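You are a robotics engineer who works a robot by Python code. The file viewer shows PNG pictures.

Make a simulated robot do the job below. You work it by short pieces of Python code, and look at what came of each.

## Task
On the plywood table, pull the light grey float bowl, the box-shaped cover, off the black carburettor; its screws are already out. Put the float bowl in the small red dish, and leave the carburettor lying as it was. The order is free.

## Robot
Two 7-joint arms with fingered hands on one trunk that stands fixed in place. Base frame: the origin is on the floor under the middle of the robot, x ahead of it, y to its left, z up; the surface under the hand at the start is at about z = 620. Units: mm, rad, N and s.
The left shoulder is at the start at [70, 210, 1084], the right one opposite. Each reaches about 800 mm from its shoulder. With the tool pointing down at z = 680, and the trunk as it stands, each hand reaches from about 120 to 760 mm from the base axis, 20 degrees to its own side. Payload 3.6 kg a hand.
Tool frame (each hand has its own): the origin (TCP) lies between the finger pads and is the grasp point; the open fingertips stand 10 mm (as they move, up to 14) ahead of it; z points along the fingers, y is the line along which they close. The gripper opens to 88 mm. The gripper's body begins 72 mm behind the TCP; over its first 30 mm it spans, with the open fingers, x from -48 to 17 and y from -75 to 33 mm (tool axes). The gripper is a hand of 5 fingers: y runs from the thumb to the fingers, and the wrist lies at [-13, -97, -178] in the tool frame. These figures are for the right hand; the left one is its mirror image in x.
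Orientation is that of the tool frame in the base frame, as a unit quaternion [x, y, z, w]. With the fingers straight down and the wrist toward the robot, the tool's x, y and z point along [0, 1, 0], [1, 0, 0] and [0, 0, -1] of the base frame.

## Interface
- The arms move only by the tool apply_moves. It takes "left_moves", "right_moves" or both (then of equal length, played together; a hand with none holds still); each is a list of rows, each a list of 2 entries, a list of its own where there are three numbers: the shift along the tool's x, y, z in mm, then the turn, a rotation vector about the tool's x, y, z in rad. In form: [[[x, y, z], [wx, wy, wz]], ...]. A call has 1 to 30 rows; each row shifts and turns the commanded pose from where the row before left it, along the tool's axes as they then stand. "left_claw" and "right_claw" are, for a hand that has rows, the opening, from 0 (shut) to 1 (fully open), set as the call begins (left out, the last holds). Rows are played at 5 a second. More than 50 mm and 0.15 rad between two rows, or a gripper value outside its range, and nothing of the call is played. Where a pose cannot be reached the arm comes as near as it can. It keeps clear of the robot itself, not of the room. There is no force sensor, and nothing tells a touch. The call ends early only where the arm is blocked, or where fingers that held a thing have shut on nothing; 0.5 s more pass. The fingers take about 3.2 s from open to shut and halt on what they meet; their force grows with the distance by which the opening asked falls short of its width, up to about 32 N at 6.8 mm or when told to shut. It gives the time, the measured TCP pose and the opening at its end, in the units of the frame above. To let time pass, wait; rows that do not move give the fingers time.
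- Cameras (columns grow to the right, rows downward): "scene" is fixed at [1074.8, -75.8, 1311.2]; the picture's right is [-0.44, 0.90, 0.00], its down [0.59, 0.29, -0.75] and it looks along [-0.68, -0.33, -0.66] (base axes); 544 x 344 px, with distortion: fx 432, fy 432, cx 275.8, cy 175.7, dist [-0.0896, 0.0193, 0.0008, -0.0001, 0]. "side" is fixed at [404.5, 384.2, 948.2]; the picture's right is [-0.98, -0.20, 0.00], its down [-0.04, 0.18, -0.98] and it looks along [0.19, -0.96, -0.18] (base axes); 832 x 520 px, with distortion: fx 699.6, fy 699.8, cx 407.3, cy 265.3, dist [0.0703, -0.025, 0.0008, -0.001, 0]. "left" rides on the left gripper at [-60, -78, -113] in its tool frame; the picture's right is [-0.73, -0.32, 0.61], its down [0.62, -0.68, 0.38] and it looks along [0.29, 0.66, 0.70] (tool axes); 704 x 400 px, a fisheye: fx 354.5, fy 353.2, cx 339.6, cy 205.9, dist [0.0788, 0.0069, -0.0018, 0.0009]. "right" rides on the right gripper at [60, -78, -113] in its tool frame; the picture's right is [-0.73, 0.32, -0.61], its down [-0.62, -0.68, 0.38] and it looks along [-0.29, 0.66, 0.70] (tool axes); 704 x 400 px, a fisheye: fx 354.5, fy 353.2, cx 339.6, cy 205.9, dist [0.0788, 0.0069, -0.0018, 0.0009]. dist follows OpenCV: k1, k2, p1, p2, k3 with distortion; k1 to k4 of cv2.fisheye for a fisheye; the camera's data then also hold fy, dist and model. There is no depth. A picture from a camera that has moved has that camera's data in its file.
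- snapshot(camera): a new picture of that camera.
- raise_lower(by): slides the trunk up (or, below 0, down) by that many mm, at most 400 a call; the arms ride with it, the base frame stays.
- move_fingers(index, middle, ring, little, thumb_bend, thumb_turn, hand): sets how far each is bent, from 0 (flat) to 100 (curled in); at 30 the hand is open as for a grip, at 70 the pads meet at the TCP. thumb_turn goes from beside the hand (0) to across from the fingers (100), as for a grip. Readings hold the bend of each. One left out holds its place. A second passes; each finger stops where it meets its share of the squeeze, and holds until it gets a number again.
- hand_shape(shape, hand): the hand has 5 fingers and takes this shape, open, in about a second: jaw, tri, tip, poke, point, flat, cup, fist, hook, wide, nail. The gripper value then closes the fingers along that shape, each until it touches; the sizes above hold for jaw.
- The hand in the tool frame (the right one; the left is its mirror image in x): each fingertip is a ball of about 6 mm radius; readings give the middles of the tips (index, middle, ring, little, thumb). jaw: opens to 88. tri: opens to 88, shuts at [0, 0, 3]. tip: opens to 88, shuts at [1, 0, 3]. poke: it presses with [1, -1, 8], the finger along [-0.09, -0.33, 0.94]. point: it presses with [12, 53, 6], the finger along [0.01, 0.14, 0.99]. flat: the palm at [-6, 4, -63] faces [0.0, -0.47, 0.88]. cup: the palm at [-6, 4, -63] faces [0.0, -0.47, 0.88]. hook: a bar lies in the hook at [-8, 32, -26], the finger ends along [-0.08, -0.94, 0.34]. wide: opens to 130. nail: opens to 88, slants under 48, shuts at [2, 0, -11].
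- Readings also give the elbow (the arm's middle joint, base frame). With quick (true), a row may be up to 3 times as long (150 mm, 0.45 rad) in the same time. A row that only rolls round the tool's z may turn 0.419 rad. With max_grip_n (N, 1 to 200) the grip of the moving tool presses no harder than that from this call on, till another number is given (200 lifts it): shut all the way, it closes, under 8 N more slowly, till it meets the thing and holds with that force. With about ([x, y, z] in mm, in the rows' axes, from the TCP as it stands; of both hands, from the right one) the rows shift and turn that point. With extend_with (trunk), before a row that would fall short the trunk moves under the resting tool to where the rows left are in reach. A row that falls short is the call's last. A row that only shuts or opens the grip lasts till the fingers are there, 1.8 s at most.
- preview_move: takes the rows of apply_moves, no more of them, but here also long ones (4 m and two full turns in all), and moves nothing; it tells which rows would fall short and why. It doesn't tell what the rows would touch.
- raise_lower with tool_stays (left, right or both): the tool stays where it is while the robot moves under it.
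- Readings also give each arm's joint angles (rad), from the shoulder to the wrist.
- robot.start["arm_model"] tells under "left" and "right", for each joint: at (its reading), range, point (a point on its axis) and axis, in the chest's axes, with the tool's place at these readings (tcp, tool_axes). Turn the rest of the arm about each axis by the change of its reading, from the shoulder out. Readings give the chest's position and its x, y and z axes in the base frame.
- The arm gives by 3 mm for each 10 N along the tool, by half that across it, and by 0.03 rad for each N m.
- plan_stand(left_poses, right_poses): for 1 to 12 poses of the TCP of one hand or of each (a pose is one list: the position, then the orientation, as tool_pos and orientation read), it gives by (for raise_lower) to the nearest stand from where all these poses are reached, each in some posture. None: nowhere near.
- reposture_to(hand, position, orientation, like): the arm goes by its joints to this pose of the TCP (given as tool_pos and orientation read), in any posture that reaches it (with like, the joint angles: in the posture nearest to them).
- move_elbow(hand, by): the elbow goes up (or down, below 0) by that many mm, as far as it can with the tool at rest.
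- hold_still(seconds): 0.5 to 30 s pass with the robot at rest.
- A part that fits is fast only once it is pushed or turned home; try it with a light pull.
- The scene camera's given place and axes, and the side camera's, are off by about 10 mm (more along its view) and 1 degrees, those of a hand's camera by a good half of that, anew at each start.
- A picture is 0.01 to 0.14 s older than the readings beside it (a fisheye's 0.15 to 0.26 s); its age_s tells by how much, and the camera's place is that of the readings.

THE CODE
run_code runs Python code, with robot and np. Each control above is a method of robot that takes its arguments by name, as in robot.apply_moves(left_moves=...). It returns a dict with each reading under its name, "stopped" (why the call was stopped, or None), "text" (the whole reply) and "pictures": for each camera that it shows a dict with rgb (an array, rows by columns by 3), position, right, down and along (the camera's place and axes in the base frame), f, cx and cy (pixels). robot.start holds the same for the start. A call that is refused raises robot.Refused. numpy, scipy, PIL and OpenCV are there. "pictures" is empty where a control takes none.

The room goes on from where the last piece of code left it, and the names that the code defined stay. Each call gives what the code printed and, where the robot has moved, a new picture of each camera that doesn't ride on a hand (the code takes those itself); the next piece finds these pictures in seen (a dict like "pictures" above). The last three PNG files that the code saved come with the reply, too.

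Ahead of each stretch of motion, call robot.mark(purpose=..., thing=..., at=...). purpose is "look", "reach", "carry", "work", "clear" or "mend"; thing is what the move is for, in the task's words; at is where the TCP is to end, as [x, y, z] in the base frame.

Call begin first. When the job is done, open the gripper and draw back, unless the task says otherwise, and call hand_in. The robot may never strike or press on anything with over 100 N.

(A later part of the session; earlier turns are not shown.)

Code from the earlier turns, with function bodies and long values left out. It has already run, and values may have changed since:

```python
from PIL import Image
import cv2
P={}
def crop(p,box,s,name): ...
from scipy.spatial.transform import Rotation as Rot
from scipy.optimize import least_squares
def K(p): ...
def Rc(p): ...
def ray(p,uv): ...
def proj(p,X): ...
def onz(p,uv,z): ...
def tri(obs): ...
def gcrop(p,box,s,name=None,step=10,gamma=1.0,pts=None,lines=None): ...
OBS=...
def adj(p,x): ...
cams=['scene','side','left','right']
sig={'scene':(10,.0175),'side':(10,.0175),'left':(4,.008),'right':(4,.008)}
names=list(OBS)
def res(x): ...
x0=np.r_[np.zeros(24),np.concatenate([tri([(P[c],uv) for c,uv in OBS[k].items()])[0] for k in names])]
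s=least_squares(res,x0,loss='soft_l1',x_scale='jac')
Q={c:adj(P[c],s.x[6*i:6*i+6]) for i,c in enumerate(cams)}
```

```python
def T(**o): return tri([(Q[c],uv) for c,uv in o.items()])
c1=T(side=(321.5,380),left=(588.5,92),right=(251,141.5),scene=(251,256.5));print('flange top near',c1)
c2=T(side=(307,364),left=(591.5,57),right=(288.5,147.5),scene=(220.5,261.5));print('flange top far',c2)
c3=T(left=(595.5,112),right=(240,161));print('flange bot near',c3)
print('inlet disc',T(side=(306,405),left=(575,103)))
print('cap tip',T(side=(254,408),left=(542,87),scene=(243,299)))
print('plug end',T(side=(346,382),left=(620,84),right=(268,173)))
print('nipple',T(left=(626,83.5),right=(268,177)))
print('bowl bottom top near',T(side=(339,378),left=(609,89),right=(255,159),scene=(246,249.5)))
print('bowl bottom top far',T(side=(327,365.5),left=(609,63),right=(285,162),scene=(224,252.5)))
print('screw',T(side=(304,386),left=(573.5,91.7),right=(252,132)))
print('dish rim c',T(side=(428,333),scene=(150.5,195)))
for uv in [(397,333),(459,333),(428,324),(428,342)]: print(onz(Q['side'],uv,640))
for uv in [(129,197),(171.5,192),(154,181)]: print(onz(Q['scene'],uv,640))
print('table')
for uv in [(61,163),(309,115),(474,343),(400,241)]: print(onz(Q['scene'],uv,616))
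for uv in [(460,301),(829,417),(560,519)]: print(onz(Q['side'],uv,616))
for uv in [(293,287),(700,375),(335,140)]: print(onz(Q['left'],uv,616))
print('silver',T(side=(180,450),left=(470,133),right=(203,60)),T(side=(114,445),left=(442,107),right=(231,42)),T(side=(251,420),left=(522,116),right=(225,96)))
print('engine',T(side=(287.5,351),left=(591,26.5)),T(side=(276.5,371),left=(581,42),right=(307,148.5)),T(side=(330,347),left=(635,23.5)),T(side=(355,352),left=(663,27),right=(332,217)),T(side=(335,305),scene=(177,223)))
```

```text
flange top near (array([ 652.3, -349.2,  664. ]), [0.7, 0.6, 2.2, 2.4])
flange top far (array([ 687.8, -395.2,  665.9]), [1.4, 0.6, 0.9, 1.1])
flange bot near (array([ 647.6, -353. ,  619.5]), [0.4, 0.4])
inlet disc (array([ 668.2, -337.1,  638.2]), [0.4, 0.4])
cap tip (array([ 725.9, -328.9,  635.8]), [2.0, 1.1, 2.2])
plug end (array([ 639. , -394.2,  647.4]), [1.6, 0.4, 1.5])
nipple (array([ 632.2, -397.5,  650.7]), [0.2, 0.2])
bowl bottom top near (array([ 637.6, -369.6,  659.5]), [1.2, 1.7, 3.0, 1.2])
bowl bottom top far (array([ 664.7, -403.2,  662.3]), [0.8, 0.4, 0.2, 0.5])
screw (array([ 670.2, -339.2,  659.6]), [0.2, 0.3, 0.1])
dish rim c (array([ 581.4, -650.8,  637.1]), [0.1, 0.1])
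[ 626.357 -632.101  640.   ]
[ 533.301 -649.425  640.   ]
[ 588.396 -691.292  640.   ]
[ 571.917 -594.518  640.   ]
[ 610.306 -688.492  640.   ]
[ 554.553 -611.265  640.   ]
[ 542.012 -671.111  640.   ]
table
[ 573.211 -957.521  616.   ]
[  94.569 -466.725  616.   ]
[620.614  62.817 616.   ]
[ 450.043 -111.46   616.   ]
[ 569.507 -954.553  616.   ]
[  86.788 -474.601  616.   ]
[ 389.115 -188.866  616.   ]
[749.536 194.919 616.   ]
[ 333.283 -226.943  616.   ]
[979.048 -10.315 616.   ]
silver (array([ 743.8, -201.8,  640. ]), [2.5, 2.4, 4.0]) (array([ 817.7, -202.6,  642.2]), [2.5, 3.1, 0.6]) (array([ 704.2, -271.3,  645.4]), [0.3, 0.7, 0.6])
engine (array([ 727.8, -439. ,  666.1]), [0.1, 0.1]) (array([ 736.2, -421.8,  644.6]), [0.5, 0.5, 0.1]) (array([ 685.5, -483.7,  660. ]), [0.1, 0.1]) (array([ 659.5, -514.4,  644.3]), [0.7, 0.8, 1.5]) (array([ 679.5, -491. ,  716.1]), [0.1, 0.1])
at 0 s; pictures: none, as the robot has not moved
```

```python
def frame(az,pit,roll=0):
    a=np.array([np.cos(az)*np.cos(pit),np.sin(az)*np.cos(pit),np.sin(pit)])
    b=np.cross([0,0,1],a);b/=np.linalg.norm(b);c=np.cross(a,b)
    return np.array([a,b,c]).T@Rot.from_rotvec([roll,0,0]).as_matrix()
RC=frame(np.radians(217),np.radians(7.5));OC=np.array([667.6,-373.5,642.5])
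print(RC)
def W(v,R=None,O=None): return np.atleast_2d(v)@(RC if R is None else R).T+(OC if O is None else O)
def Lc(X): return ((np.array(X)-OC)@RC).round(1)
def rect(a,w,h): return np.array([[a,-w/2,-h/2],[a,w/2,-h/2],[a,w/2,h/2],[a,-w/2,h/2],[a,-w/2,-h/2]])
th=np.linspace(0,2*np.pi,25)
def circA(a,r,b=0,c=0): return np.c_[np.full(25,a),b+r*np.cos(th),c+r*np.sin(th)]
def circB(b,r,a=0,c=0): return np.c_[a+r*np.cos(th),np.full(25,b),c+r*np.sin(th)]
for n,X in dict(disc=[668.2,-337.1,638.2],captip=[725.9,-328.9,635.8],plug=[639,-394.2,647.4],nip=[632.2,-397.5,650.7],brass=[625.6,-382.5,654.7],cable=[764.4,-335.9,629],screw=[670.2,-339.2,659.6],shaft=[738.6,-379.8,733.4],shaft2=[689.9,-418.1,655.5],shaft3=[679.5,-491,716],boss=[756,-399.3,629.4],e1=[727.8,-439,666],e2=[685.5,-483.7,660],e3=[659.5,-514.4,644],silver=[704.2,-271.3,645.4],bb1=[637.6,-369.6,659.5],bb2=[664.7,-403.2,662.3],sdtip=[619.1,-414.5,624.1],LS=[70,210,642],RS=[70,-210,642]).items(): print(n,Lc(X))
ML=[rect(0,58,48),rect(3,52,42),rect(24,48,38),circA(34,7),circB(-32,18,a=-22),circB(34,13,a=-22),circA(-57,16),circA(-68,16)]
def overlay(Qs,R=None,O=None,name='a.png'):
    ims=[]
    for p in Qs:
        u=proj(p,W([-20,0,0],R,O))[0];d=np.linalg.norm(W([-20,0,0],R,O)[0]-p['position']);h=int(75*p['f']/d*1.15)
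        box=(int(u[0])-h,int(u[1])-h,int(u[0])+h,int(u[1])+h)
        ims.append(gcrop(p,box,max(1,int(round(350/h))),gamma=.7,step=20,lines=[W(l,R,O) for l in ML]).resize((700,700)))
    n=len(ims);out=Image.new('RGB',(700*min(n,2),700*((n+1)//2)))
    for i,m in enumerate(ims): out.paste(m,(700*(i%2),700*(i//2)))
    out.save(name)
overlay([Q[c] for c in cams])
def topmap(p,z,xr=(400,860),yr=(-720,-160),s=1.5):
    xs=np.arange(xr[1],xr[0],-1/s);ys=np.arange(yr[1],yr[0],-1/s)
    G=np.stack(np.meshgrid(xs,ys,indexing='ij'),-1).reshape(-1,2)
    u=proj(p,np.c_[G,np.full(len(G),z)]).reshape(len(xs),len(ys),2).astype(np.float32)
    return cv2.remap(p['rgb'],u[...,0],u[...,1],cv2.INTER_CUBIC)
Image.fromarray(np.hstack([topmap(Q['scene'],635),topmap(Q['right'],635)])).save('b.png')
```

```text
[[-0.792  0.602  0.104]
 [-0.597 -0.799  0.079]
 [ 0.131  0.     0.991]]
disc [-22.8 -28.7  -1.3]
captip [-73.6  -0.5   2.9]
plug [35.6 -0.7  0.3]
nip [43.4 -2.1  2.6]
brass [ 40.2 -18.1   7. ]
cable [-100.8   28.2   -0.3]
screw [-20.3 -25.8  19.9]
shaft [-40.6  47.8  97. ]
shaft2 [10.7 49.  11.7]
shaft3 [ 70.3 101.   64.9]
boss [-56.3  73.8  -5.8]
e1 [-5.5 88.5 24.4]
e2 [53.9 98.8 10.6]
e3 [ 90.7 107.7 -10.4]
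silver [-89.6 -59.6  14.7]
bb1 [ 23.6 -21.2  14. ]
bb2 [22.6 22.  17. ]
sdtip [ 60.5   3.6 -26.5]
LS [ 125.  -825.6  -17. ]
RS [ 375.6 -490.2  -49.9]
at 0 s; pictures: a.png, b.png
```

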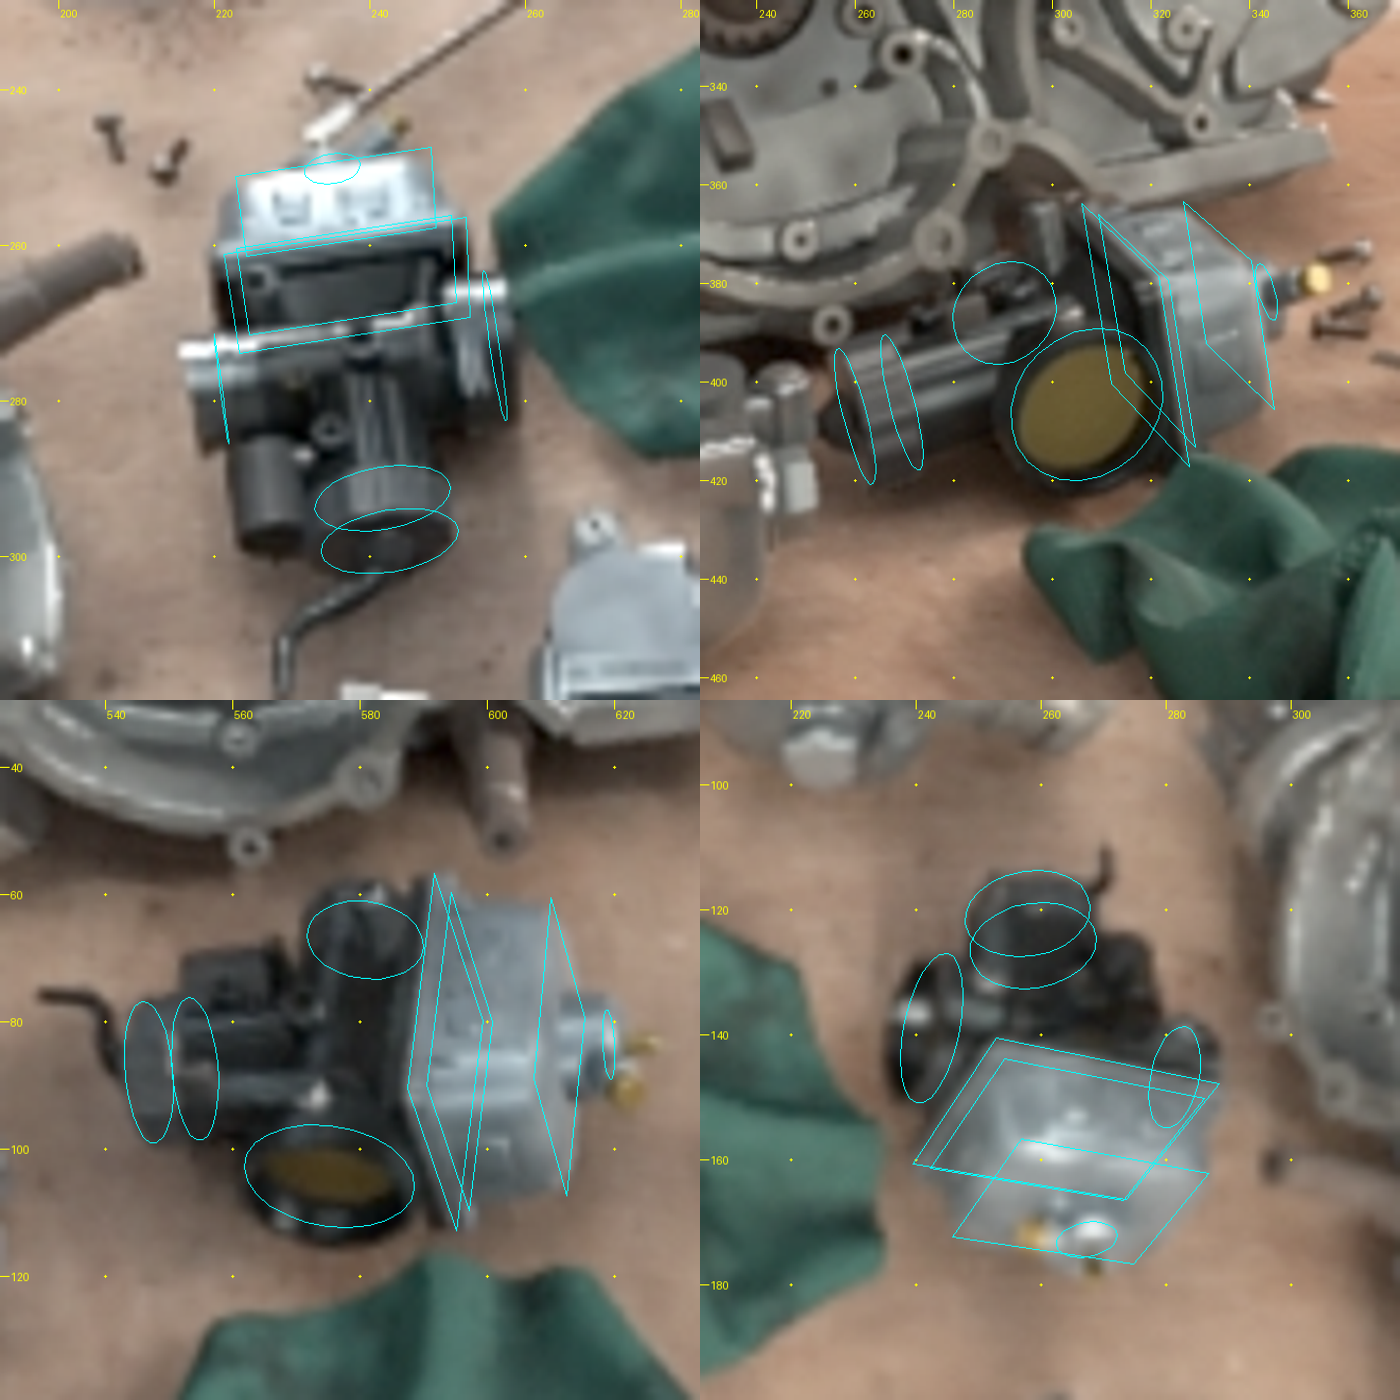

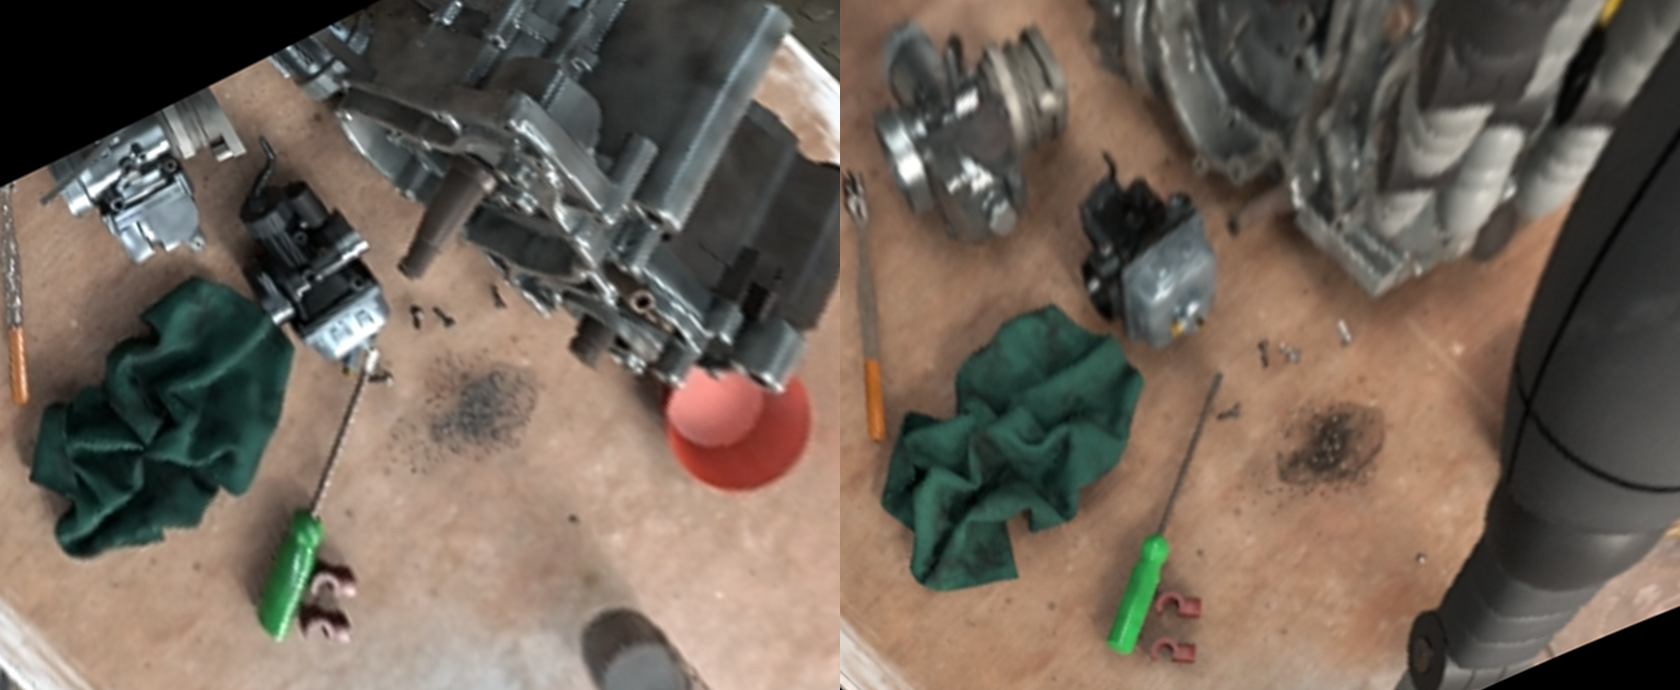

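```python
AM=robot.start['arm_model']
def fk(side,q,chest=(2,-1.9,1083.8)):
    m=AM[side];R=np.eye(3);t=np.zeros(3);pts=[]
    for i in range(7):
        p=np.array(m['point'][i]);ax=np.array(m['axis'][i]);ax=ax/np.linalg.norm(ax)
        pts.append(R@p+t+chest)
        Ri=Rot.from_rotvec(ax*(q[i]-m['at'][i])).as_matrix()
        t=R@(p-Ri@p)+t;R=R@Ri
    return R@np.array(m['tcp'])+t+chest,R@np.array(m['tool_axes']).T,np.array(pts)
for q4 in [.035,.1,.2,.3,.4,.5,.6]:
    q=list(AM['left']['at']);q[3]=q4;p,R,pts=fk('left',q);print(q4,np.linalg.norm(pts[5]-pts[1]),R.T@(pts[5]-p))
LS=np.array([69.5,210.])
def leftpose(tipW,tipT,slope,roll=0,dyaw=0):
    # line wrist->tip points from the shoulder, sloping down
    d=tipW[:2]-LS;az=np.arctan2(d[1],d[0])+dyaw
    u=np.array([np.cos(az)*np.cos(slope),np.sin(az)*np.cos(slope),-np.sin(slope)])
    l=np.array([-np.sin(az),np.cos(az),0]);A=np.array([u,l,np.cross(u,l)]).T
    ut=np.array(tipT,float)-[13,-97,-178];ut/=np.linalg.norm(ut)
    lt=np.array([1.,0,0]);lt-=ut*(ut@lt);lt/=np.linalg.norm(lt);B=np.array([ut,lt,np.cross(ut,lt)]).T
    R=A@Rot.from_rotvec([roll,0,0]).as_matrix()@B.T
    return tipW-R@tipT,R
def pose(p,R): return [float(v) for v in np.r_[p,Rot.from_matrix(R).as_quat()]]
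tipT=np.array([0,70,-8.])
for b in [-45,-35,-25,-20,-15,-10,-5]:
  for sl in [10,16]:
    tw=W([-16,b,26])[0];p,R=leftpose(tw,tipT,np.radians(sl));wr=p+R@[13,-97,-178]
    r=robot.plan_stand(left_poses=[pose(p,R)])
    print(b,sl,wr,np.linalg.norm(wr[:2]-LS).round(1),r['text'][:200].replace('\n',' '))
```

```text
0.035 598.9383419993767 [  12.574  -96.875 -177.867]
0.1 600.1737908429998 [  12.574  -96.875 -177.867]
0.2 600.8373056970947 [  12.574  -96.875 -177.867]
0.3 600.0000361917619 [  12.574  -96.875 -177.867]
0.4 597.6640792471121 [  12.574  -96.875 -177.867]
0.5 593.8352853322565 [  12.574  -96.875 -177.867]
0.6 588.5232441724552 [  12.574  -96.875 -177.867]
-45 10 [ 482.412 -167.406  707.632] 559.4 by: -300.0
-45 16 [ 486.56  -171.197  731.972] 565.0 by: -300.0
-35 10 [ 488.793 -174.997  707.632] 569.2 by: -400.0
-35 16 [ 492.932 -178.797  731.972] 574.9 by: None
-25 10 [ 495.165 -182.598  707.632] 579.1 by: None
-25 16 [ 499.296 -186.408  731.972] 584.7 by: None
-20 10 [ 498.349 -186.402  707.632] 584.0 by: None
-20 16 [ 502.475 -190.217  731.972] 589.6 by: None
-15 10 [ 501.53  -190.209  707.632] 588.9 by: None
-15 16 [ 505.653 -194.028  731.972] 594.5 by: None
-10 10 [ 504.71  -194.018  707.632] 593.8 by: None
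-10 16 [ 508.828 -197.842  731.972] 599.5 by: None
-5 10 [ 507.887 -197.83   707.632] 598.8 by: None
-5 16 [ 512.002 -201.658  731.972] 604.4 by: None
at 0 s; pictures: scene, side
```

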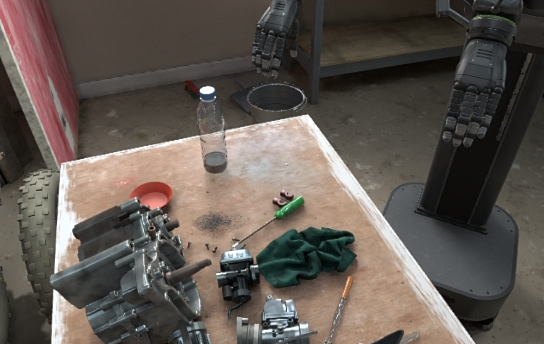

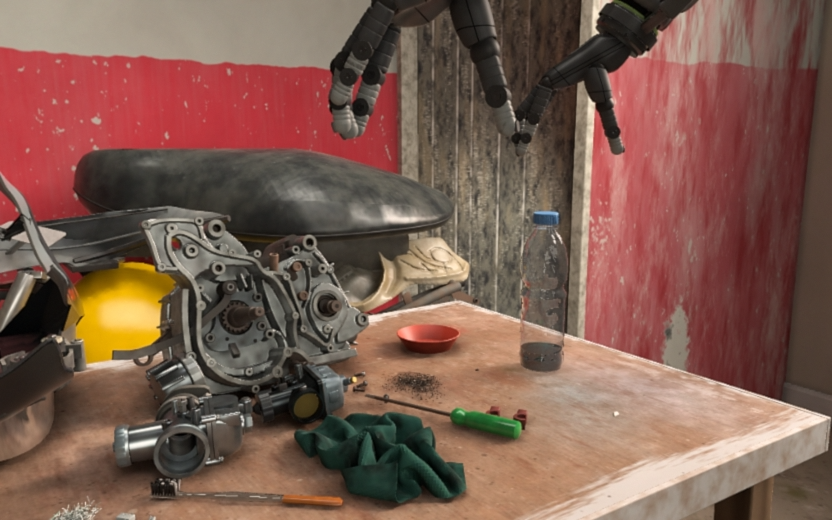

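```python
last=robot.start
def cur(side,r=None):
    r=r or last
    return np.array(r[side+'_tool_pos'],float),Rot.from_quat(r[side+'_orientation']).as_matrix()
def torows(p0,R0,poses):
    rows=[]
    for p,R in poses:
        rows.append([[float(v) for v in R0.T@(p-p0)],[float(v) for v in Rot.from_matrix(R0.T@R).as_rotvec()]]);p0,R0=p,R
    return rows
p0,R0=cur('left')
poses=[]
for b in [-120,-60,-50,-45,-40,-35,-30,-25,-20,-15,-10,-5]:
    tw=W([-16,b,26])[0];p,R=leftpose(tw,tipT,np.radians(10));p=p+[0,0,330];poses.append((p,R))
    print(b,np.linalg.norm(p+R@[13,-97,-178]-[69.5,210,1084]).round(1))
r=robot.preview_move(left_moves=torows(p0,R0,poses));print(r['text'])
```

```text
-120 488.0
-60 546.6
-50 556.4
-45 561.3
-40 566.2
-35 571.1
-30 576.0
-25 580.9
-20 585.8
-15 590.7
-10 595.6
-5 600.5
left hand would fall short: row 10, 11, 12 (row 10: joint 2 at its end (1 is at the shoulder); short by 7.0 mm and 0.0 rad; no clear posture reaches the last pose from here; with extend_with the robot looks for a place from which the rows are in reach)
left fingertips at the last pose, as now bent (base frame): [[668.0, -353.0, 978.0], [678.0, -343.0, 977.0], [685.0, -331.0, 980.0], [685.0, -314.0, 992.0], [609.0, -297.0, 921.0]]
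at 0 s; pictures: scene, side
```

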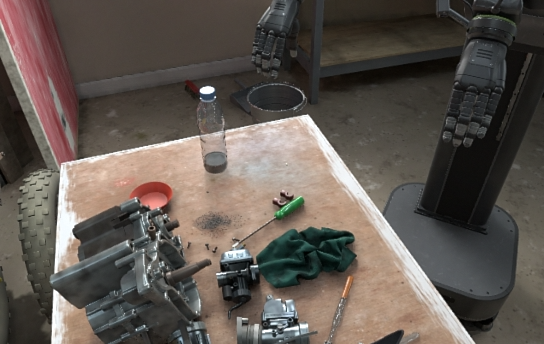

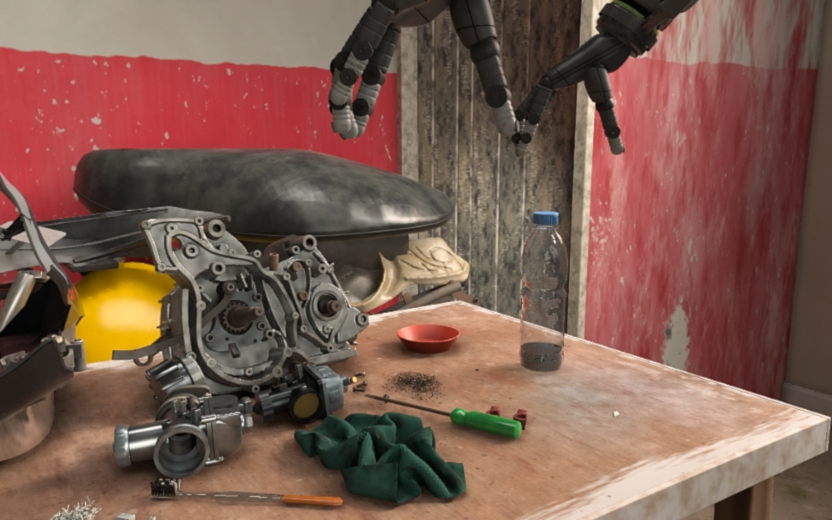

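```python
pL,RL=cur('left')
def TW(p,R,v): return np.atleast_2d(v)@R.T+p
lines=[TW(pL,RL,[[0,y,20],[0,y,-110]]) for y in range(-60,81,20)]+[TW(pL,RL,[[0,-60,z],[0,80,z]]) for z in range(-100,21,20)]
gcrop(Q['side'],(310,0,660,180),4,'a.png',gamma=.6,step=20,pts=np.vstack([TW(pL,RL,last['left_fingertips']),TW(*cur('right'),last['right_fingertips'])]),lines=lines)
gcrop(Q['scene'],(40,170,230,344),6,'b.png',gamma=.7)
gcrop(Q['scene'],(230,0,544,170),4,'c.png',gamma=.6,step=20,pts=np.vstack([TW(pL,RL,last['left_fingertips']),TW(*cur('right'),last['right_fingertips']),TW(pL,RL,[13,-97,-178]),TW(pL,RL,[-60,-78,-113])]))
```

```text
at 0 s; pictures: a.png, b.png, c.png
```

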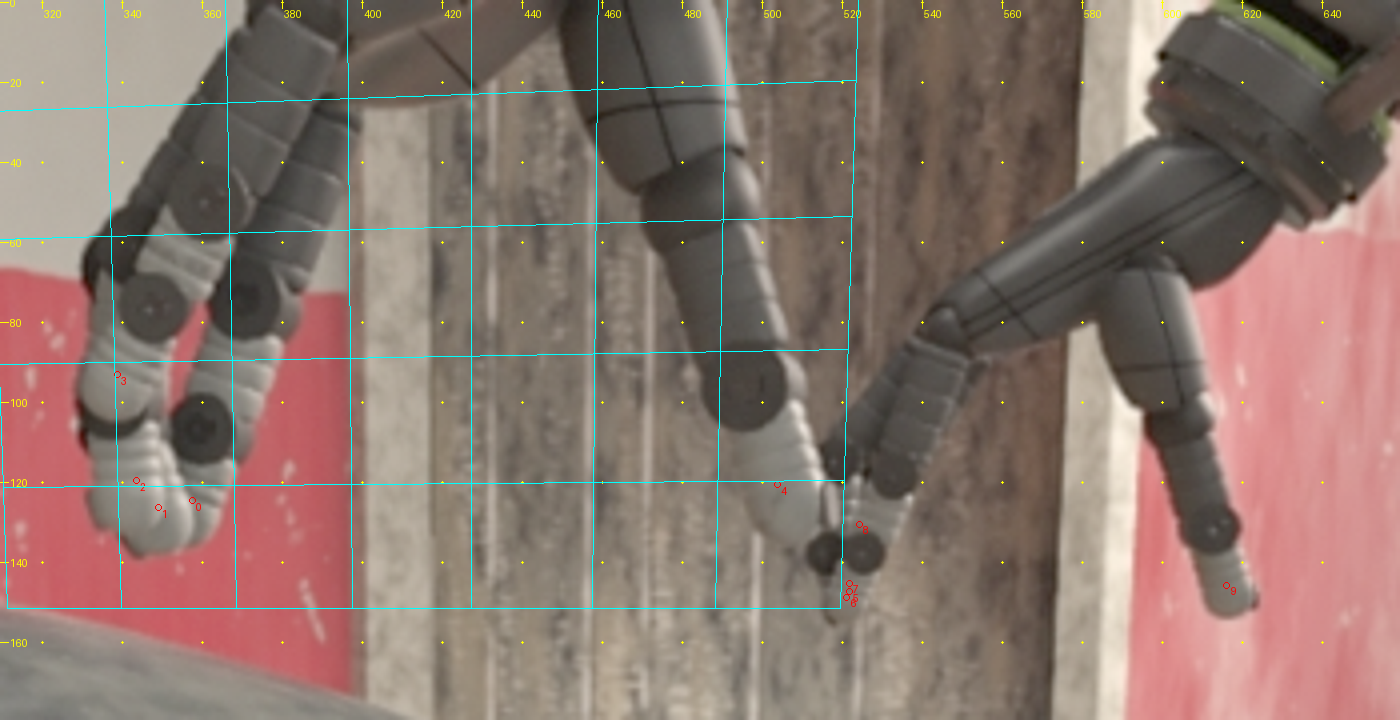

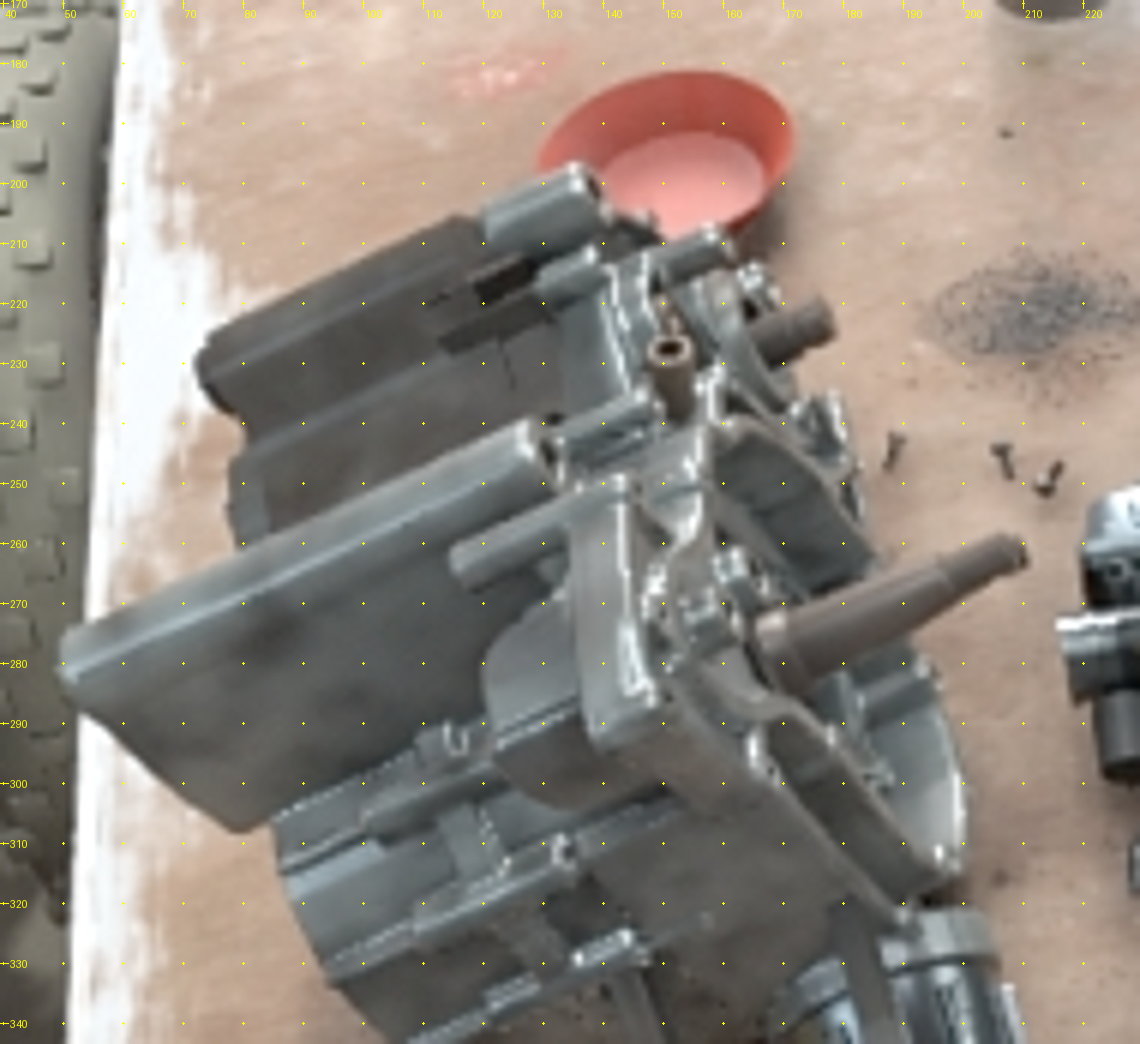

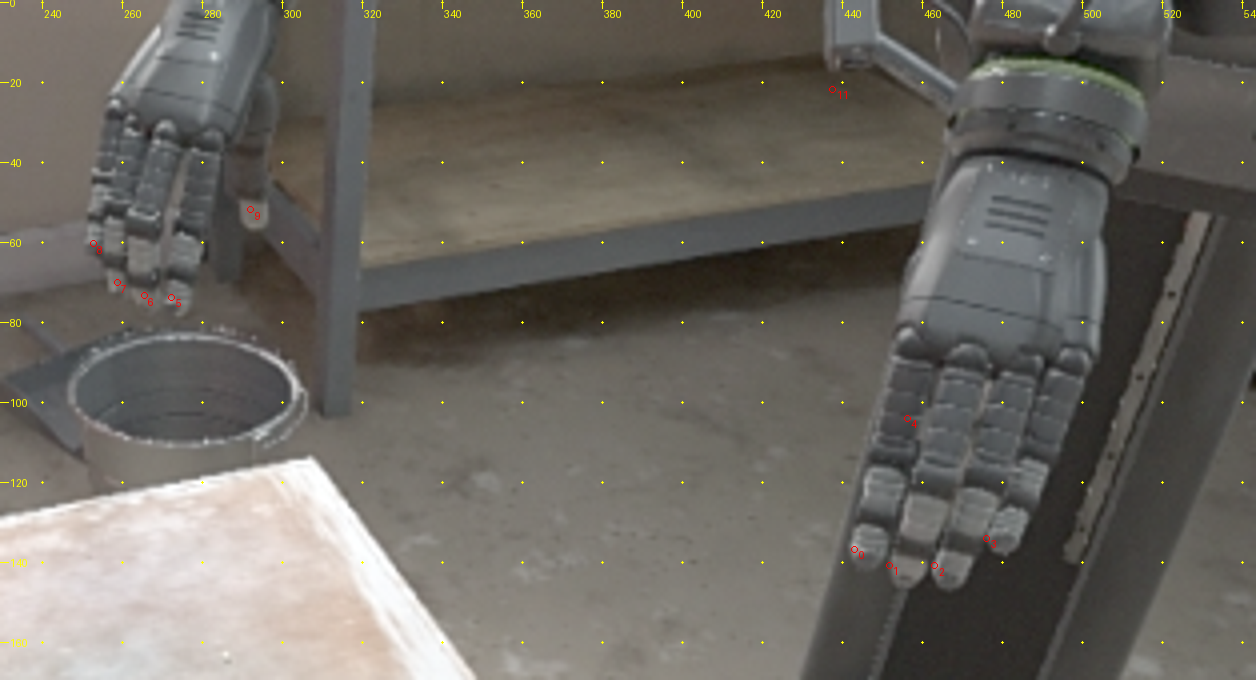

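```python
V={c:(c,P[c]) for c in cams}   # view -> (camera, raw picture)
fl=TW(pL,RL,last['left_fingertips']);fr=TW(*cur('right'),last['right_fingertips'])
KN=[('side',fl[4],(508.5,124.5)),('side',fr[4],(616,147)),('side',fl[3],(338,96)),('scene',fl[0],(446.5,137)),('scene',fl[1],(456,142)),('scene',fl[2],(467,142)),('scene',fr[4],(293,53.5)),('scene',fr[0],(273.5,75))]
def adjc(p,x):
    q=dict(p);R0=Rc(p);R=R0@Rot.from_rotvec(x[3:]).as_matrix()
    q['position']=np.array(p['position'])+R0@x[:3];q['right'],q['down'],q['along']=R.T;return q
def BA(verbose=True):
    global Q,CX,XP
    names=list(OBS)
    byv={v:[(i,OBS[k][v]) for i,k in enumerate(names) if v in OBS[k]] for v in V}
    def res(x):
        X=x[24:].reshape(-1,3);r=[]
        for i,c in enumerate(cams): r+=list(x[6*i:6*i+3]/sig[c][0])+list(x[6*i+3:6*i+6]/sig[c][1])
        Qv={v:adjc(p,x[6*cams.index(c):6*cams.index(c)+6]) for v,(c,p) in V.items()}
        for v,l in byv.items():
            if l: r+=list(((proj(Qv[v],X[[i for i,_ in l]])-np.array([u for _,u in l]))/.7).ravel())
        for v,Xk,uv in KN: r+=list((proj(Qv[v],Xk)[0]-uv)/(1.5*Qv[v]['f']/np.linalg.norm(Xk-Qv[v]['position'])))
        return np.array(r)
    x0=np.r_[np.zeros(24),np.concatenate([tri([(V[v][1],uv) for v,uv in OBS[k].items()])[0] for k in names])]
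    s=least_squares(res,x0,loss='soft_l1',x_scale='jac')
    CX={c:s.x[6*i:6*i+6] for i,c in enumerate(cams)};Q={v:adjc(p,CX[c]) for v,(c,p) in V.items()};XP=dict(zip(names,s.x[24:].reshape(-1,3)))
    print(s.x[:24].reshape(4,6))
    if verbose:
        for k,o in OBS.items(): print(k,tri([(Q[c],uv) for c,uv in o.items()]))
        for v,Xk,uv in KN: print(v,proj(Q[v],Xk)[0]-uv)
BA()
print('dish',T(side=(428,333),scene=(150.5,195)))
print('upper lug',T(side=(309,242),scene=(137.5,201)),'end lug',T(side=(362,319),scene=(160,211)),T(side=(362,319),scene=(167,218)),'lug',T(side=(330,268),scene=(160,211)))
print('bottle liquid',T(side=(540.5,347),scene=(215,158.5)))
```

```text
[[-19.511   7.016   3.948   0.004   0.      0.006]
 [ -3.951   3.674  16.009  -0.005   0.004   0.004]
 [  1.138   1.053  -3.26    0.007   0.003   0.002]
 [  2.579  -1.075   0.459  -0.     -0.001   0.005]]
sdtip (array([ 617.4, -417.7,  627.8]), [0.8, 0.7, 0.3, 0.2])
sdj (array([ 507.9, -375.9,  628.4]), [0.2, 0.7, 0.2, 0.5])
or1 (array([ 578.6, -181.9,  621.6]), [0.4, 0.4, 0.4, 0.4])
or2 (array([ 631.7, -177.5,  621.8]), [0.8, 0.7, 0.1, 0.9])
A (array([ 644. , -506.5,  622.8]), [0.4, 0.3, 0.3, 0.5])
B (array([ 632.2, -470.5,  623.2]), [0.5, 0.2, 0.3, 0.4])
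C (array([ 640.8, -448. ,  622.5]), [0.5, 0.4, 0.1, 0.4])
D (array([ 595.4, -429.9,  622.2]), [0.4, 1.0, 0.8, 1.0])
brass (array([ 624.2, -386. ,  658.1]), [0.9, 0.9, 0.4, 0.4])
cap (array([ 408.3, -587. ,  836.4]), [0.3, 0.3])
spot (array([ 495.1, -558. ,  619.6]), [0.6, 0.5, 0.4])
cable (array([ 762.4, -340.6,  632.5]), [0.5, 0.8, 0.8])
boss (array([ 753.7, -403.4,  632.9]), [0.4, 0.4, 0.7])
shaft (array([ 736.7, -384. ,  736.2]), [0.3, 0.2, 0.1, 0.2])
shaft2 (array([ 687.9, -421.7,  658.9]), [0.4, 0.4])
cloth (array([ 483.7, -278.1,  619. ]), [0.1, 0.6, 0.5])
side [-2.499 -0.803]
side [0.493 0.863]
side [ 0.534 -0.232]
scene [0.168 0.801]
scene [-0.644 -0.247]
scene [-0.177 -0.096]
scene [ 0.071 -0.52 ]
scene [ 0.104 -0.013]
dish (array([ 578.6, -652.1,  640.8]), [0.2, 0.2])
upper lug (array([ 721.6, -529.1,  797.8]), [1.5, 1.5]) end lug (array([ 652.7, -557.9,  689.8]), [7.1, 7.1]) (array([ 653.4, -540.9,  688.6]), [0.2, 0.2]) lug (array([ 691.8, -512.6,  761.7]), [4.2, 4.2])
bottle liquid (array([ 409.9, -585.5,  647.9]), [0.9, 0.9])
at 0 s; pictures: none, as the robot has not moved
```

```python
OC=np.array([666,-377.1,646.])
DC=np.array([578.6,-652.1])
def circ(c,r,z): return np.c_[c[0]+r*np.cos(th),c[1]+r*np.sin(th),np.full(25,z)]
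dl=[circ(DC,47.5,641),circ(DC,32,622)]
i1=gcrop(Q['scene'],(120,170,185,220),10,lines=dl);i2=gcrop(Q['side'],(388,310,468,365),9,lines=dl)
o=Image.new('RGB',(1370,500));o.paste(i1,(0,0));o.paste(i2,(650,0));o.save('a.png')
def graspR(tau):
    a,b,c=RC.T;z=-(c*np.cos(tau)+a*np.sin(tau));return np.array([np.cross(b,z),b,z]).T
RG=graspR(np.radians(30));PG=W([15.5,0,9])[0]
print(PG,RG,'wrist',TW(PG,RG,[-13,-97,-178]),'cam',TW(PG,RG,[60,-78,-113]))
Rz=lambda d:Rot.from_rotvec([0,0,np.radians(d)]).as_matrix()
for yaw in [-35,-45,-55,-65]:
  for pit in [0,10]:
    RD=Rz(yaw)@Rot.from_rotvec(RC[:,1]*np.radians(pit)).as_matrix()@RG;PD=np.r_[DC,656]
    w=TW(PD,RD,[-13,-97,-178])[0]
    s=np.array([69.5,-210.6]);d=(s-w[:2]);L=np.linalg.norm(d);d/=L;rel=np.array([409,-586])-w[:2]
    print(yaw,pit,'wrist',w.round(),'L',L.round(),'bottle along/perp',(rel@d).round(),(d[0]*rel[1]-d[1]*rel[0]).round(),'cam',TW(PD,RD,[60,-78,-113]).round(),robot.plan_stand(right_poses=[pose(PG,RG),pose(PD,RD)])['text'][:30])
```

```text
[ 654.665 -385.641  656.946] [[ 0.738  0.602  0.306]
 [ 0.556 -0.799  0.23 ]
 [ 0.383  0.    -0.924]] wrist [[ 532.296 -356.396  816.422]] cam [[ 617.459 -316.012  784.306]]
-35 0 wrist [ 495. -558.  815.] L 549.0 bottle along/perp 49.0 76.0 cam [[ 588. -574.  783.]] by: -200.0
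-35 10 wrist [ 469. -559.  799.] L 530.0 bottle along/perp 27.0 60.0 cam [[ 566. -575.  784.]] by: -300.0
-45 0 wrist [ 513. -545.  815.] L 555.0 bottle along/perp 58.0 95.0 cam [[ 602. -577.  783.]] by: -200.0
-45 10 wrist [ 487. -541.  799.] L 532.0 bottle along/perp 33.0 83.0 cam [[ 579. -573.  784.]] by: -300.0
-55 0 wrist [ 532. -535.  815.] L 565.0 bottle along/perp 72.0 113.0 cam [[ 614. -582.  783.]] by: -200.0
-55 10 wrist [ 507. -527.  799.] L 540.0 bottle along/perp 45.0 105.0 cam [[ 593. -575.  784.]] by: -300.0
-65 0 wrist [ 553. -529.  815.] L 579.0 bottle along/perp 89.0 127.0 cam [[ 626. -589.  783.]] by: None
-65 10 wrist [ 530. -516.  799.] L 553.0 bottle along/perp 62.0 125.0 cam [[ 606. -578.  784.]] by: -300.0
at 0 s; pictures: scene, side, a.png
```

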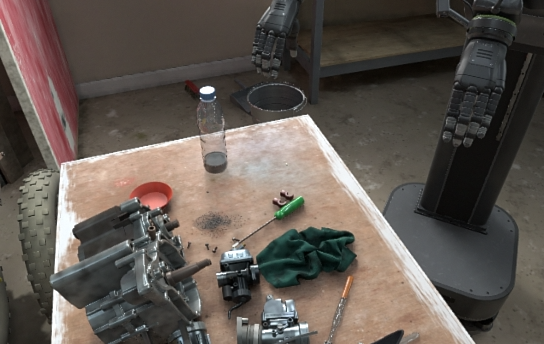

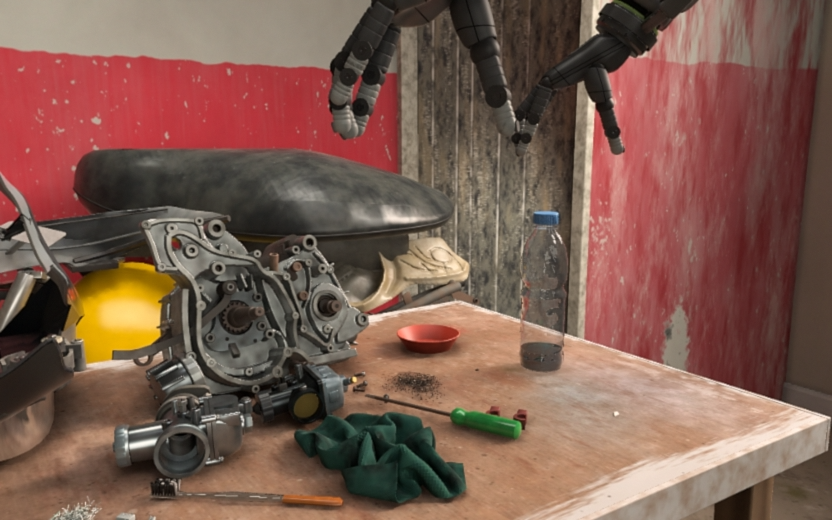

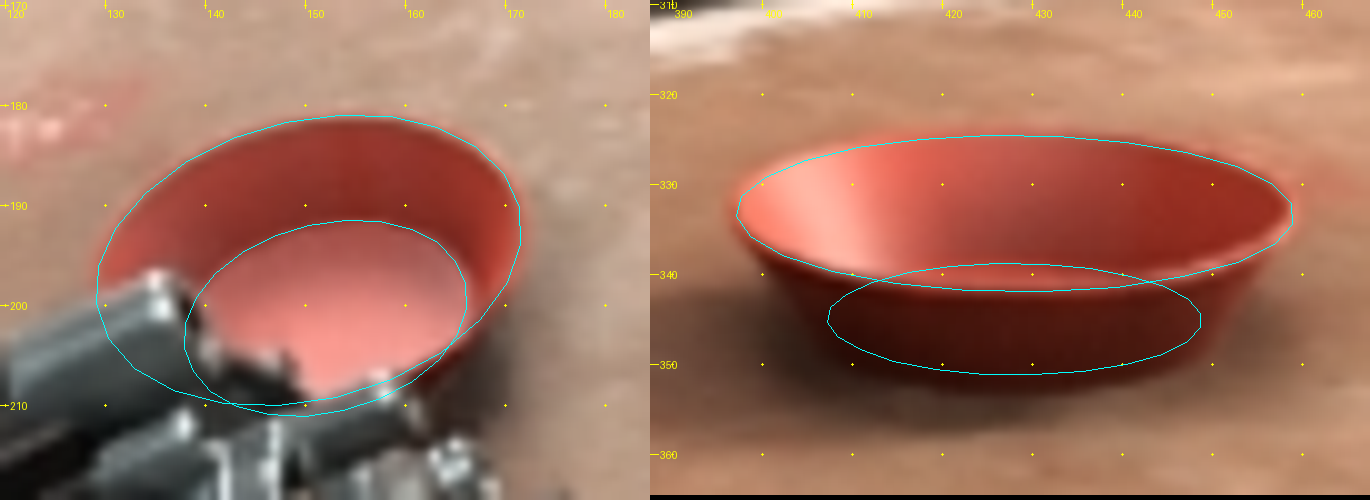

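```python
p0,R0=cur('right')
for dz in [130,170,200]:
  for yaw,pit in [(-55,0),(-58,8)]:
    RD=Rz(yaw)@Rot.from_rotvec(RC[:,1]*np.radians(pit)).as_matrix()@RG;PD=np.r_[DC,656]
    ps=[(PG-70*RG[:,2],RG),(PG,RG),(PG+35*RC[:,0],RG),(np.array([580,-500,720]),Rz(yaw/2)@RG),(PD+[0,0,50],RD),(PD,RD)]
    r=robot.preview_move(right_moves=torows(p0,R0,[(p+[0,0,dz],R) for p,R in ps]));print(dz,yaw,pit,r['text'].split('\n')[0])
print(r.keys())
```

```text
130 -55 0 right hand would fall short: row 2, 5, 6 (row 2: joint 1, 2 at its end (1 is at the shoulder); short by 10.0 mm and 0.0 rad; another posture of the arm reaches the last pose; with extend_with the robot looks for a place from which the rows are in reach)
130 -58 8 right hand would fall short: row 2, 5, 6 (row 2: joint 1, 2 at its end (1 is at the shoulder); short by 10.0 mm and 0.0 rad; another posture of the arm reaches the last pose; with extend_with the robot looks for a place from which the rows are in reach)
170 -55 0 right hand would fall short: row 6 (row 6: joint 1 at its end (1 is at the shoulder); short by 43.0 mm and 0.0 rad; another posture of the arm reaches the last pose; with extend_with the robot looks for a place from which the rows are in reach)
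170 -58 8 right hand would fall short: row 6 (row 6: joint 1 at its end (1 is at the shoulder); short by 24.0 mm and 0.0 rad; another posture of the arm reaches the last pose; with extend_with the robot looks for a place from which the rows are in reach)
200 -55 0 right hand would fall short: row 6 (row 6: joint 1 at its end (1 is at the shoulder); short by 13.0 mm and 0.0 rad; another posture of the arm reaches the last pose; with extend_with the robot looks for a place from which the rows are in reach)
200 -58 8 every row is in reach
dict_keys(['stopped', 'text', 'every row is in reach', 'right fingertips at the last pose, as now bent (base frame)', 'pictures'])
at 0 s; pictures: scene, side
```

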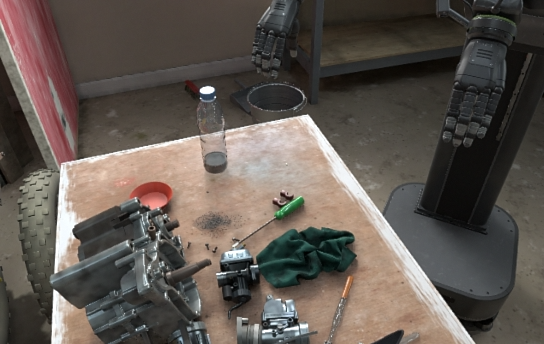

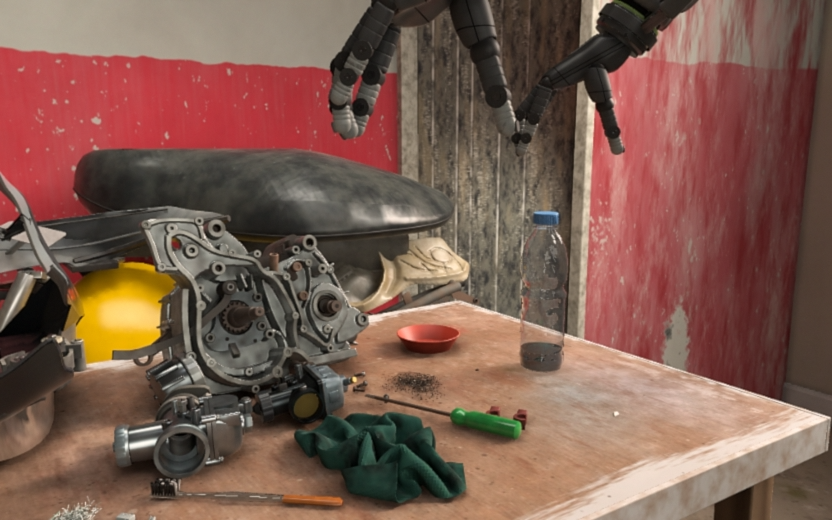

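```python
def ik(side,p,R,q0,chest=(2,-1.9,1083.8),q3=None,w=1e-3):
    lo,hi=np.array(AM[side]['range']).T
    def f(q):
        pp,RR,pts=fk(side,q,chest)
        r=np.r_[(pp-p),200*Rot.from_matrix(RR.T@R).as_rotvec(),w*(q-q0)]
        return r if q3 is None else np.r_[r,50*(q[2]-q3)]
    s=least_squares(f,np.clip(q0,lo+1e-3,hi-1e-3),bounds=(lo,hi));return s.x,np.linalg.norm(s.fun[:6])
dz=170;ch=np.array([2,-1.9,1083.8-dz])
RD=Rz(-58)@Rot.from_rotvec(RC[:,1]*np.radians(8)).as_matrix()@RG
for n,(p,R) in dict(pre=(PG-70*RG[:,2],RG),grasp=(PG,RG),dish=(PD,RD)).items():
    for q3 in [-2.4,-2.0,-1.6,-1.2,-.8]:
        sols=[]
        for s5,s6,s7 in [(1,1,1),(1,-1,1),(-1,1,-2),(-1,-1,2),(2.5,1,0),(2.5,-1,0),(0,-1,2),(0,1,2)]:
            q,e=ik('right',p,R,np.array([1.6,.6,q3,1,s5,s6,s7]),ch,q3)
            if e<1 and abs(q[2]-q3)<.02 and not any(np.abs(q-x).max()<.05 for x in sols): sols.append(q);print(n,q.round(2),'elbow',fk('right',q,ch)[2][3].round())
```

```text
pre [ 2.05  0.96 -2.4   1.53  1.1  -0.8   1.9 ] elbow [ 249. -451.  985.]
pre [ 2.05  0.96 -2.4   1.53 -2.04  0.8  -1.24] elbow [ 249. -451.  985.]
pre [ 1.8   1.06 -2.    1.53  1.   -0.95  1.79] elbow [ 241. -465.  942.]
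pre [ 1.8   1.06 -2.    1.53 -2.14  0.95 -1.35] elbow [ 241. -465.  942.]
pre [ 1.51  1.09 -1.6   1.53  0.91 -1.07  1.69] elbow [ 236. -469.  905.]
pre [ 1.51  1.09 -1.6   1.53 -2.24  1.07 -1.45] elbow [ 236. -469.  905.]
pre [ 1.23  1.07 -1.2   1.53  0.81 -1.18  1.59] elbow [ 235. -466.  868.]
pre [ 1.23  1.07 -1.2   1.53 -2.33  1.18 -1.55] elbow [ 235. -466.  868.]
pre [ 0.97  0.98 -0.8   1.53  0.68 -1.29  1.46] elbow [ 236. -454.  825.]
pre [ 0.97  0.98 -0.8   1.53 -2.46  1.29 -1.68] elbow [ 236. -454.  825.]
grasp [ 1.87  0.84 -2.4   1.4   1.02 -0.69  2.06] elbow [ 286. -425.  959.]
grasp [ 1.87  0.84 -2.4   1.4  -2.12  0.69 -1.09] elbow [ 286. -425.  959.]
grasp [ 1.64  0.94 -2.    1.4   0.91 -0.85  1.9 ] elbow [ 272. -443.  916.]
grasp [ 1.64  0.94 -2.    1.4  -2.23  0.85 -1.24] elbow [ 272. -443.  916.]
grasp [ 1.38  0.98 -1.6   1.4   0.81 -0.97  1.77] elbow [ 262. -448.  877.]
grasp [ 1.38  0.98 -1.6   1.4  -2.33  0.97 -1.37] elbow [ 262. -448.  877.]
grasp [ 1.12  0.95 -1.2   1.4   0.7  -1.08  1.64] elbow [ 255. -445.  837.]
grasp [ 1.12  0.95 -1.2   1.4  -2.44  1.08 -1.5 ] elbow [ 255. -445.  837.]
grasp [ 0.88  0.86 -0.8   1.4   0.56 -1.18  1.48] elbow [ 250. -429.  794.]
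grasp [ 0.88  0.86 -0.8   1.4  -2.58  1.18 -1.67] elbow [ 250. -429.  794.]
dish [ 1.73  0.96 -2.4   0.94  1.16 -0.95  2.45] elbow [ 264. -450.  924.]
dish [ 1.73  0.96 -2.4   0.94 -1.98  0.95 -0.69] elbow [ 264. -450.  924.]
dish [ 1.55  1.03 -2.    0.94  0.95 -1.06  2.38] elbow [ 251. -459.  899.]
dish [ 1.55  1.03 -2.    0.94 -2.19  1.06 -0.76] elbow [ 251. -459.  899.]
dish [ 1.34  1.05 -1.6   0.94  0.77 -1.15  2.29] elbow [ 242. -463.  874.]
dish [ 1.34  1.05 -1.6   0.94 -2.37  1.15 -0.85] elbow [ 242. -463.  874.]
dish [ 1.13  1.03 -1.2   0.94  0.59 -1.22  2.2 ] elbow [ 237. -460.  848.]
dish [ 1.13  1.03 -1.2   0.94 -2.55  1.22 -0.94] elbow [ 237. -460.  848.]
dish [ 0.94  0.97 -0.8   0.94  0.39 -1.28  2.08] elbow [ 236. -452.  820.]
dish [ 0.94  0.97 -0.8   0.94 -2.75  1.28 -1.06] elbow [ 236. -452.  820.]
at 0 s; pictures: none, as the robot has not moved
```

```python
ok=True
for yaw,pit in [(-55,0),(-58,8),(-60,15)]:
    RD=Rz(yaw)@Rot.from_rotvec(RC[:,1]*np.radians(pit)).as_matrix()@RG;PD=np.r_[DC,654]
    ps=[(PG-55*RG[:,2],RG),(PG,RG),(PG+35*RC[:,0],RG),(np.array([580,-500,720]),Rz(yaw/2)@RG),(PD+[0,0,50],RD),(PD,RD)]
    r=robot.preview_move(right_moves=torows(p0,R0,[(p+[0,0,225],R) for p,R in ps]));print(yaw,pit,r['text'].split('\n')[0])
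    if pit==8: ok='every row' in r['text']
def show(r,side='right'):
    global last;last=r
    print('t',r['time'],'stopped',r['stopped'])
    for k in ['tool_pos','orientation','width','bend','fingertips','joint angles','elbow']: print(' ',k,r[side+'_'+k])
    print('  chest',r['chest position'])
def snap(c,name):
    p=robot.snapshot(camera=c)['pictures'][c];V[name]=(c,p);Q[name]=adjc(p,CX[c]);return Q[name]
if ok:
    robot.mark(purpose='reach',thing='float bowl',at=[float(v) for v in PG])
    show(robot.raise_lower(by=-225))
    show(robot.hand_shape(shape='tri',hand='right'))
    a=snap('left','L1');b=snap('right','R1')
    im=Image.fromarray(np.vstack([a['rgb'],b['rgb']]));im.resize((im.width*3//2,im.height*3//2),Image.BICUBIC).save('a.png')
```

```text
-55 0 every row is in reach
-58 8 every row is in reach
-60 15 every row is in reach
t 3.4 stopped None
  tool_pos [388.3, -414.8, 702.4]
  orientation [0.707, 0.707, 0.0, -0.001]
  width 87.9
  bend [30.0, 30.0, 30.0, 30.0, 30.0, 97.0]
  fingertips [[5.0, 48.5, 1.6], [-8.9, 49.6, 3.3], [-23.0, 49.6, -0.2], [-36.0, 47.8, -16.6], [0.3, -50.6, 0.6]]
  joint angles [-0.035, 2.55, -0.641, 2.257, 1.03, 0.033, 1.271]
  elbow [99.6, -396.7, 1101.5]
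  chest [2.1, -0.4, 858.9]
t 4.3 stopped None
  tool_pos [388.4, -414.9, 702.1]
  orientation [0.707, 0.707, 0.0, -0.001]
  width 86.6
  bend [31.0, 30.0, 93.0, 93.0, 30.0, 97.0]
  fingertips [[7.0, 48.6, 1.9], [-6.8, 50.2, 2.8], [-21.2, -5.6, -44.6], [-30.4, -7.4, -46.4], [0.3, -50.6, 0.6]]
  joint angles [-0.033, 2.548, -0.639, 2.257, 1.03, 0.03, 1.269]
  elbow [99.6, -396.7, 1101.5]
  chest [2.1, -0.5, 858.9]
at 4 s; pictures: scene, side, a.png
```

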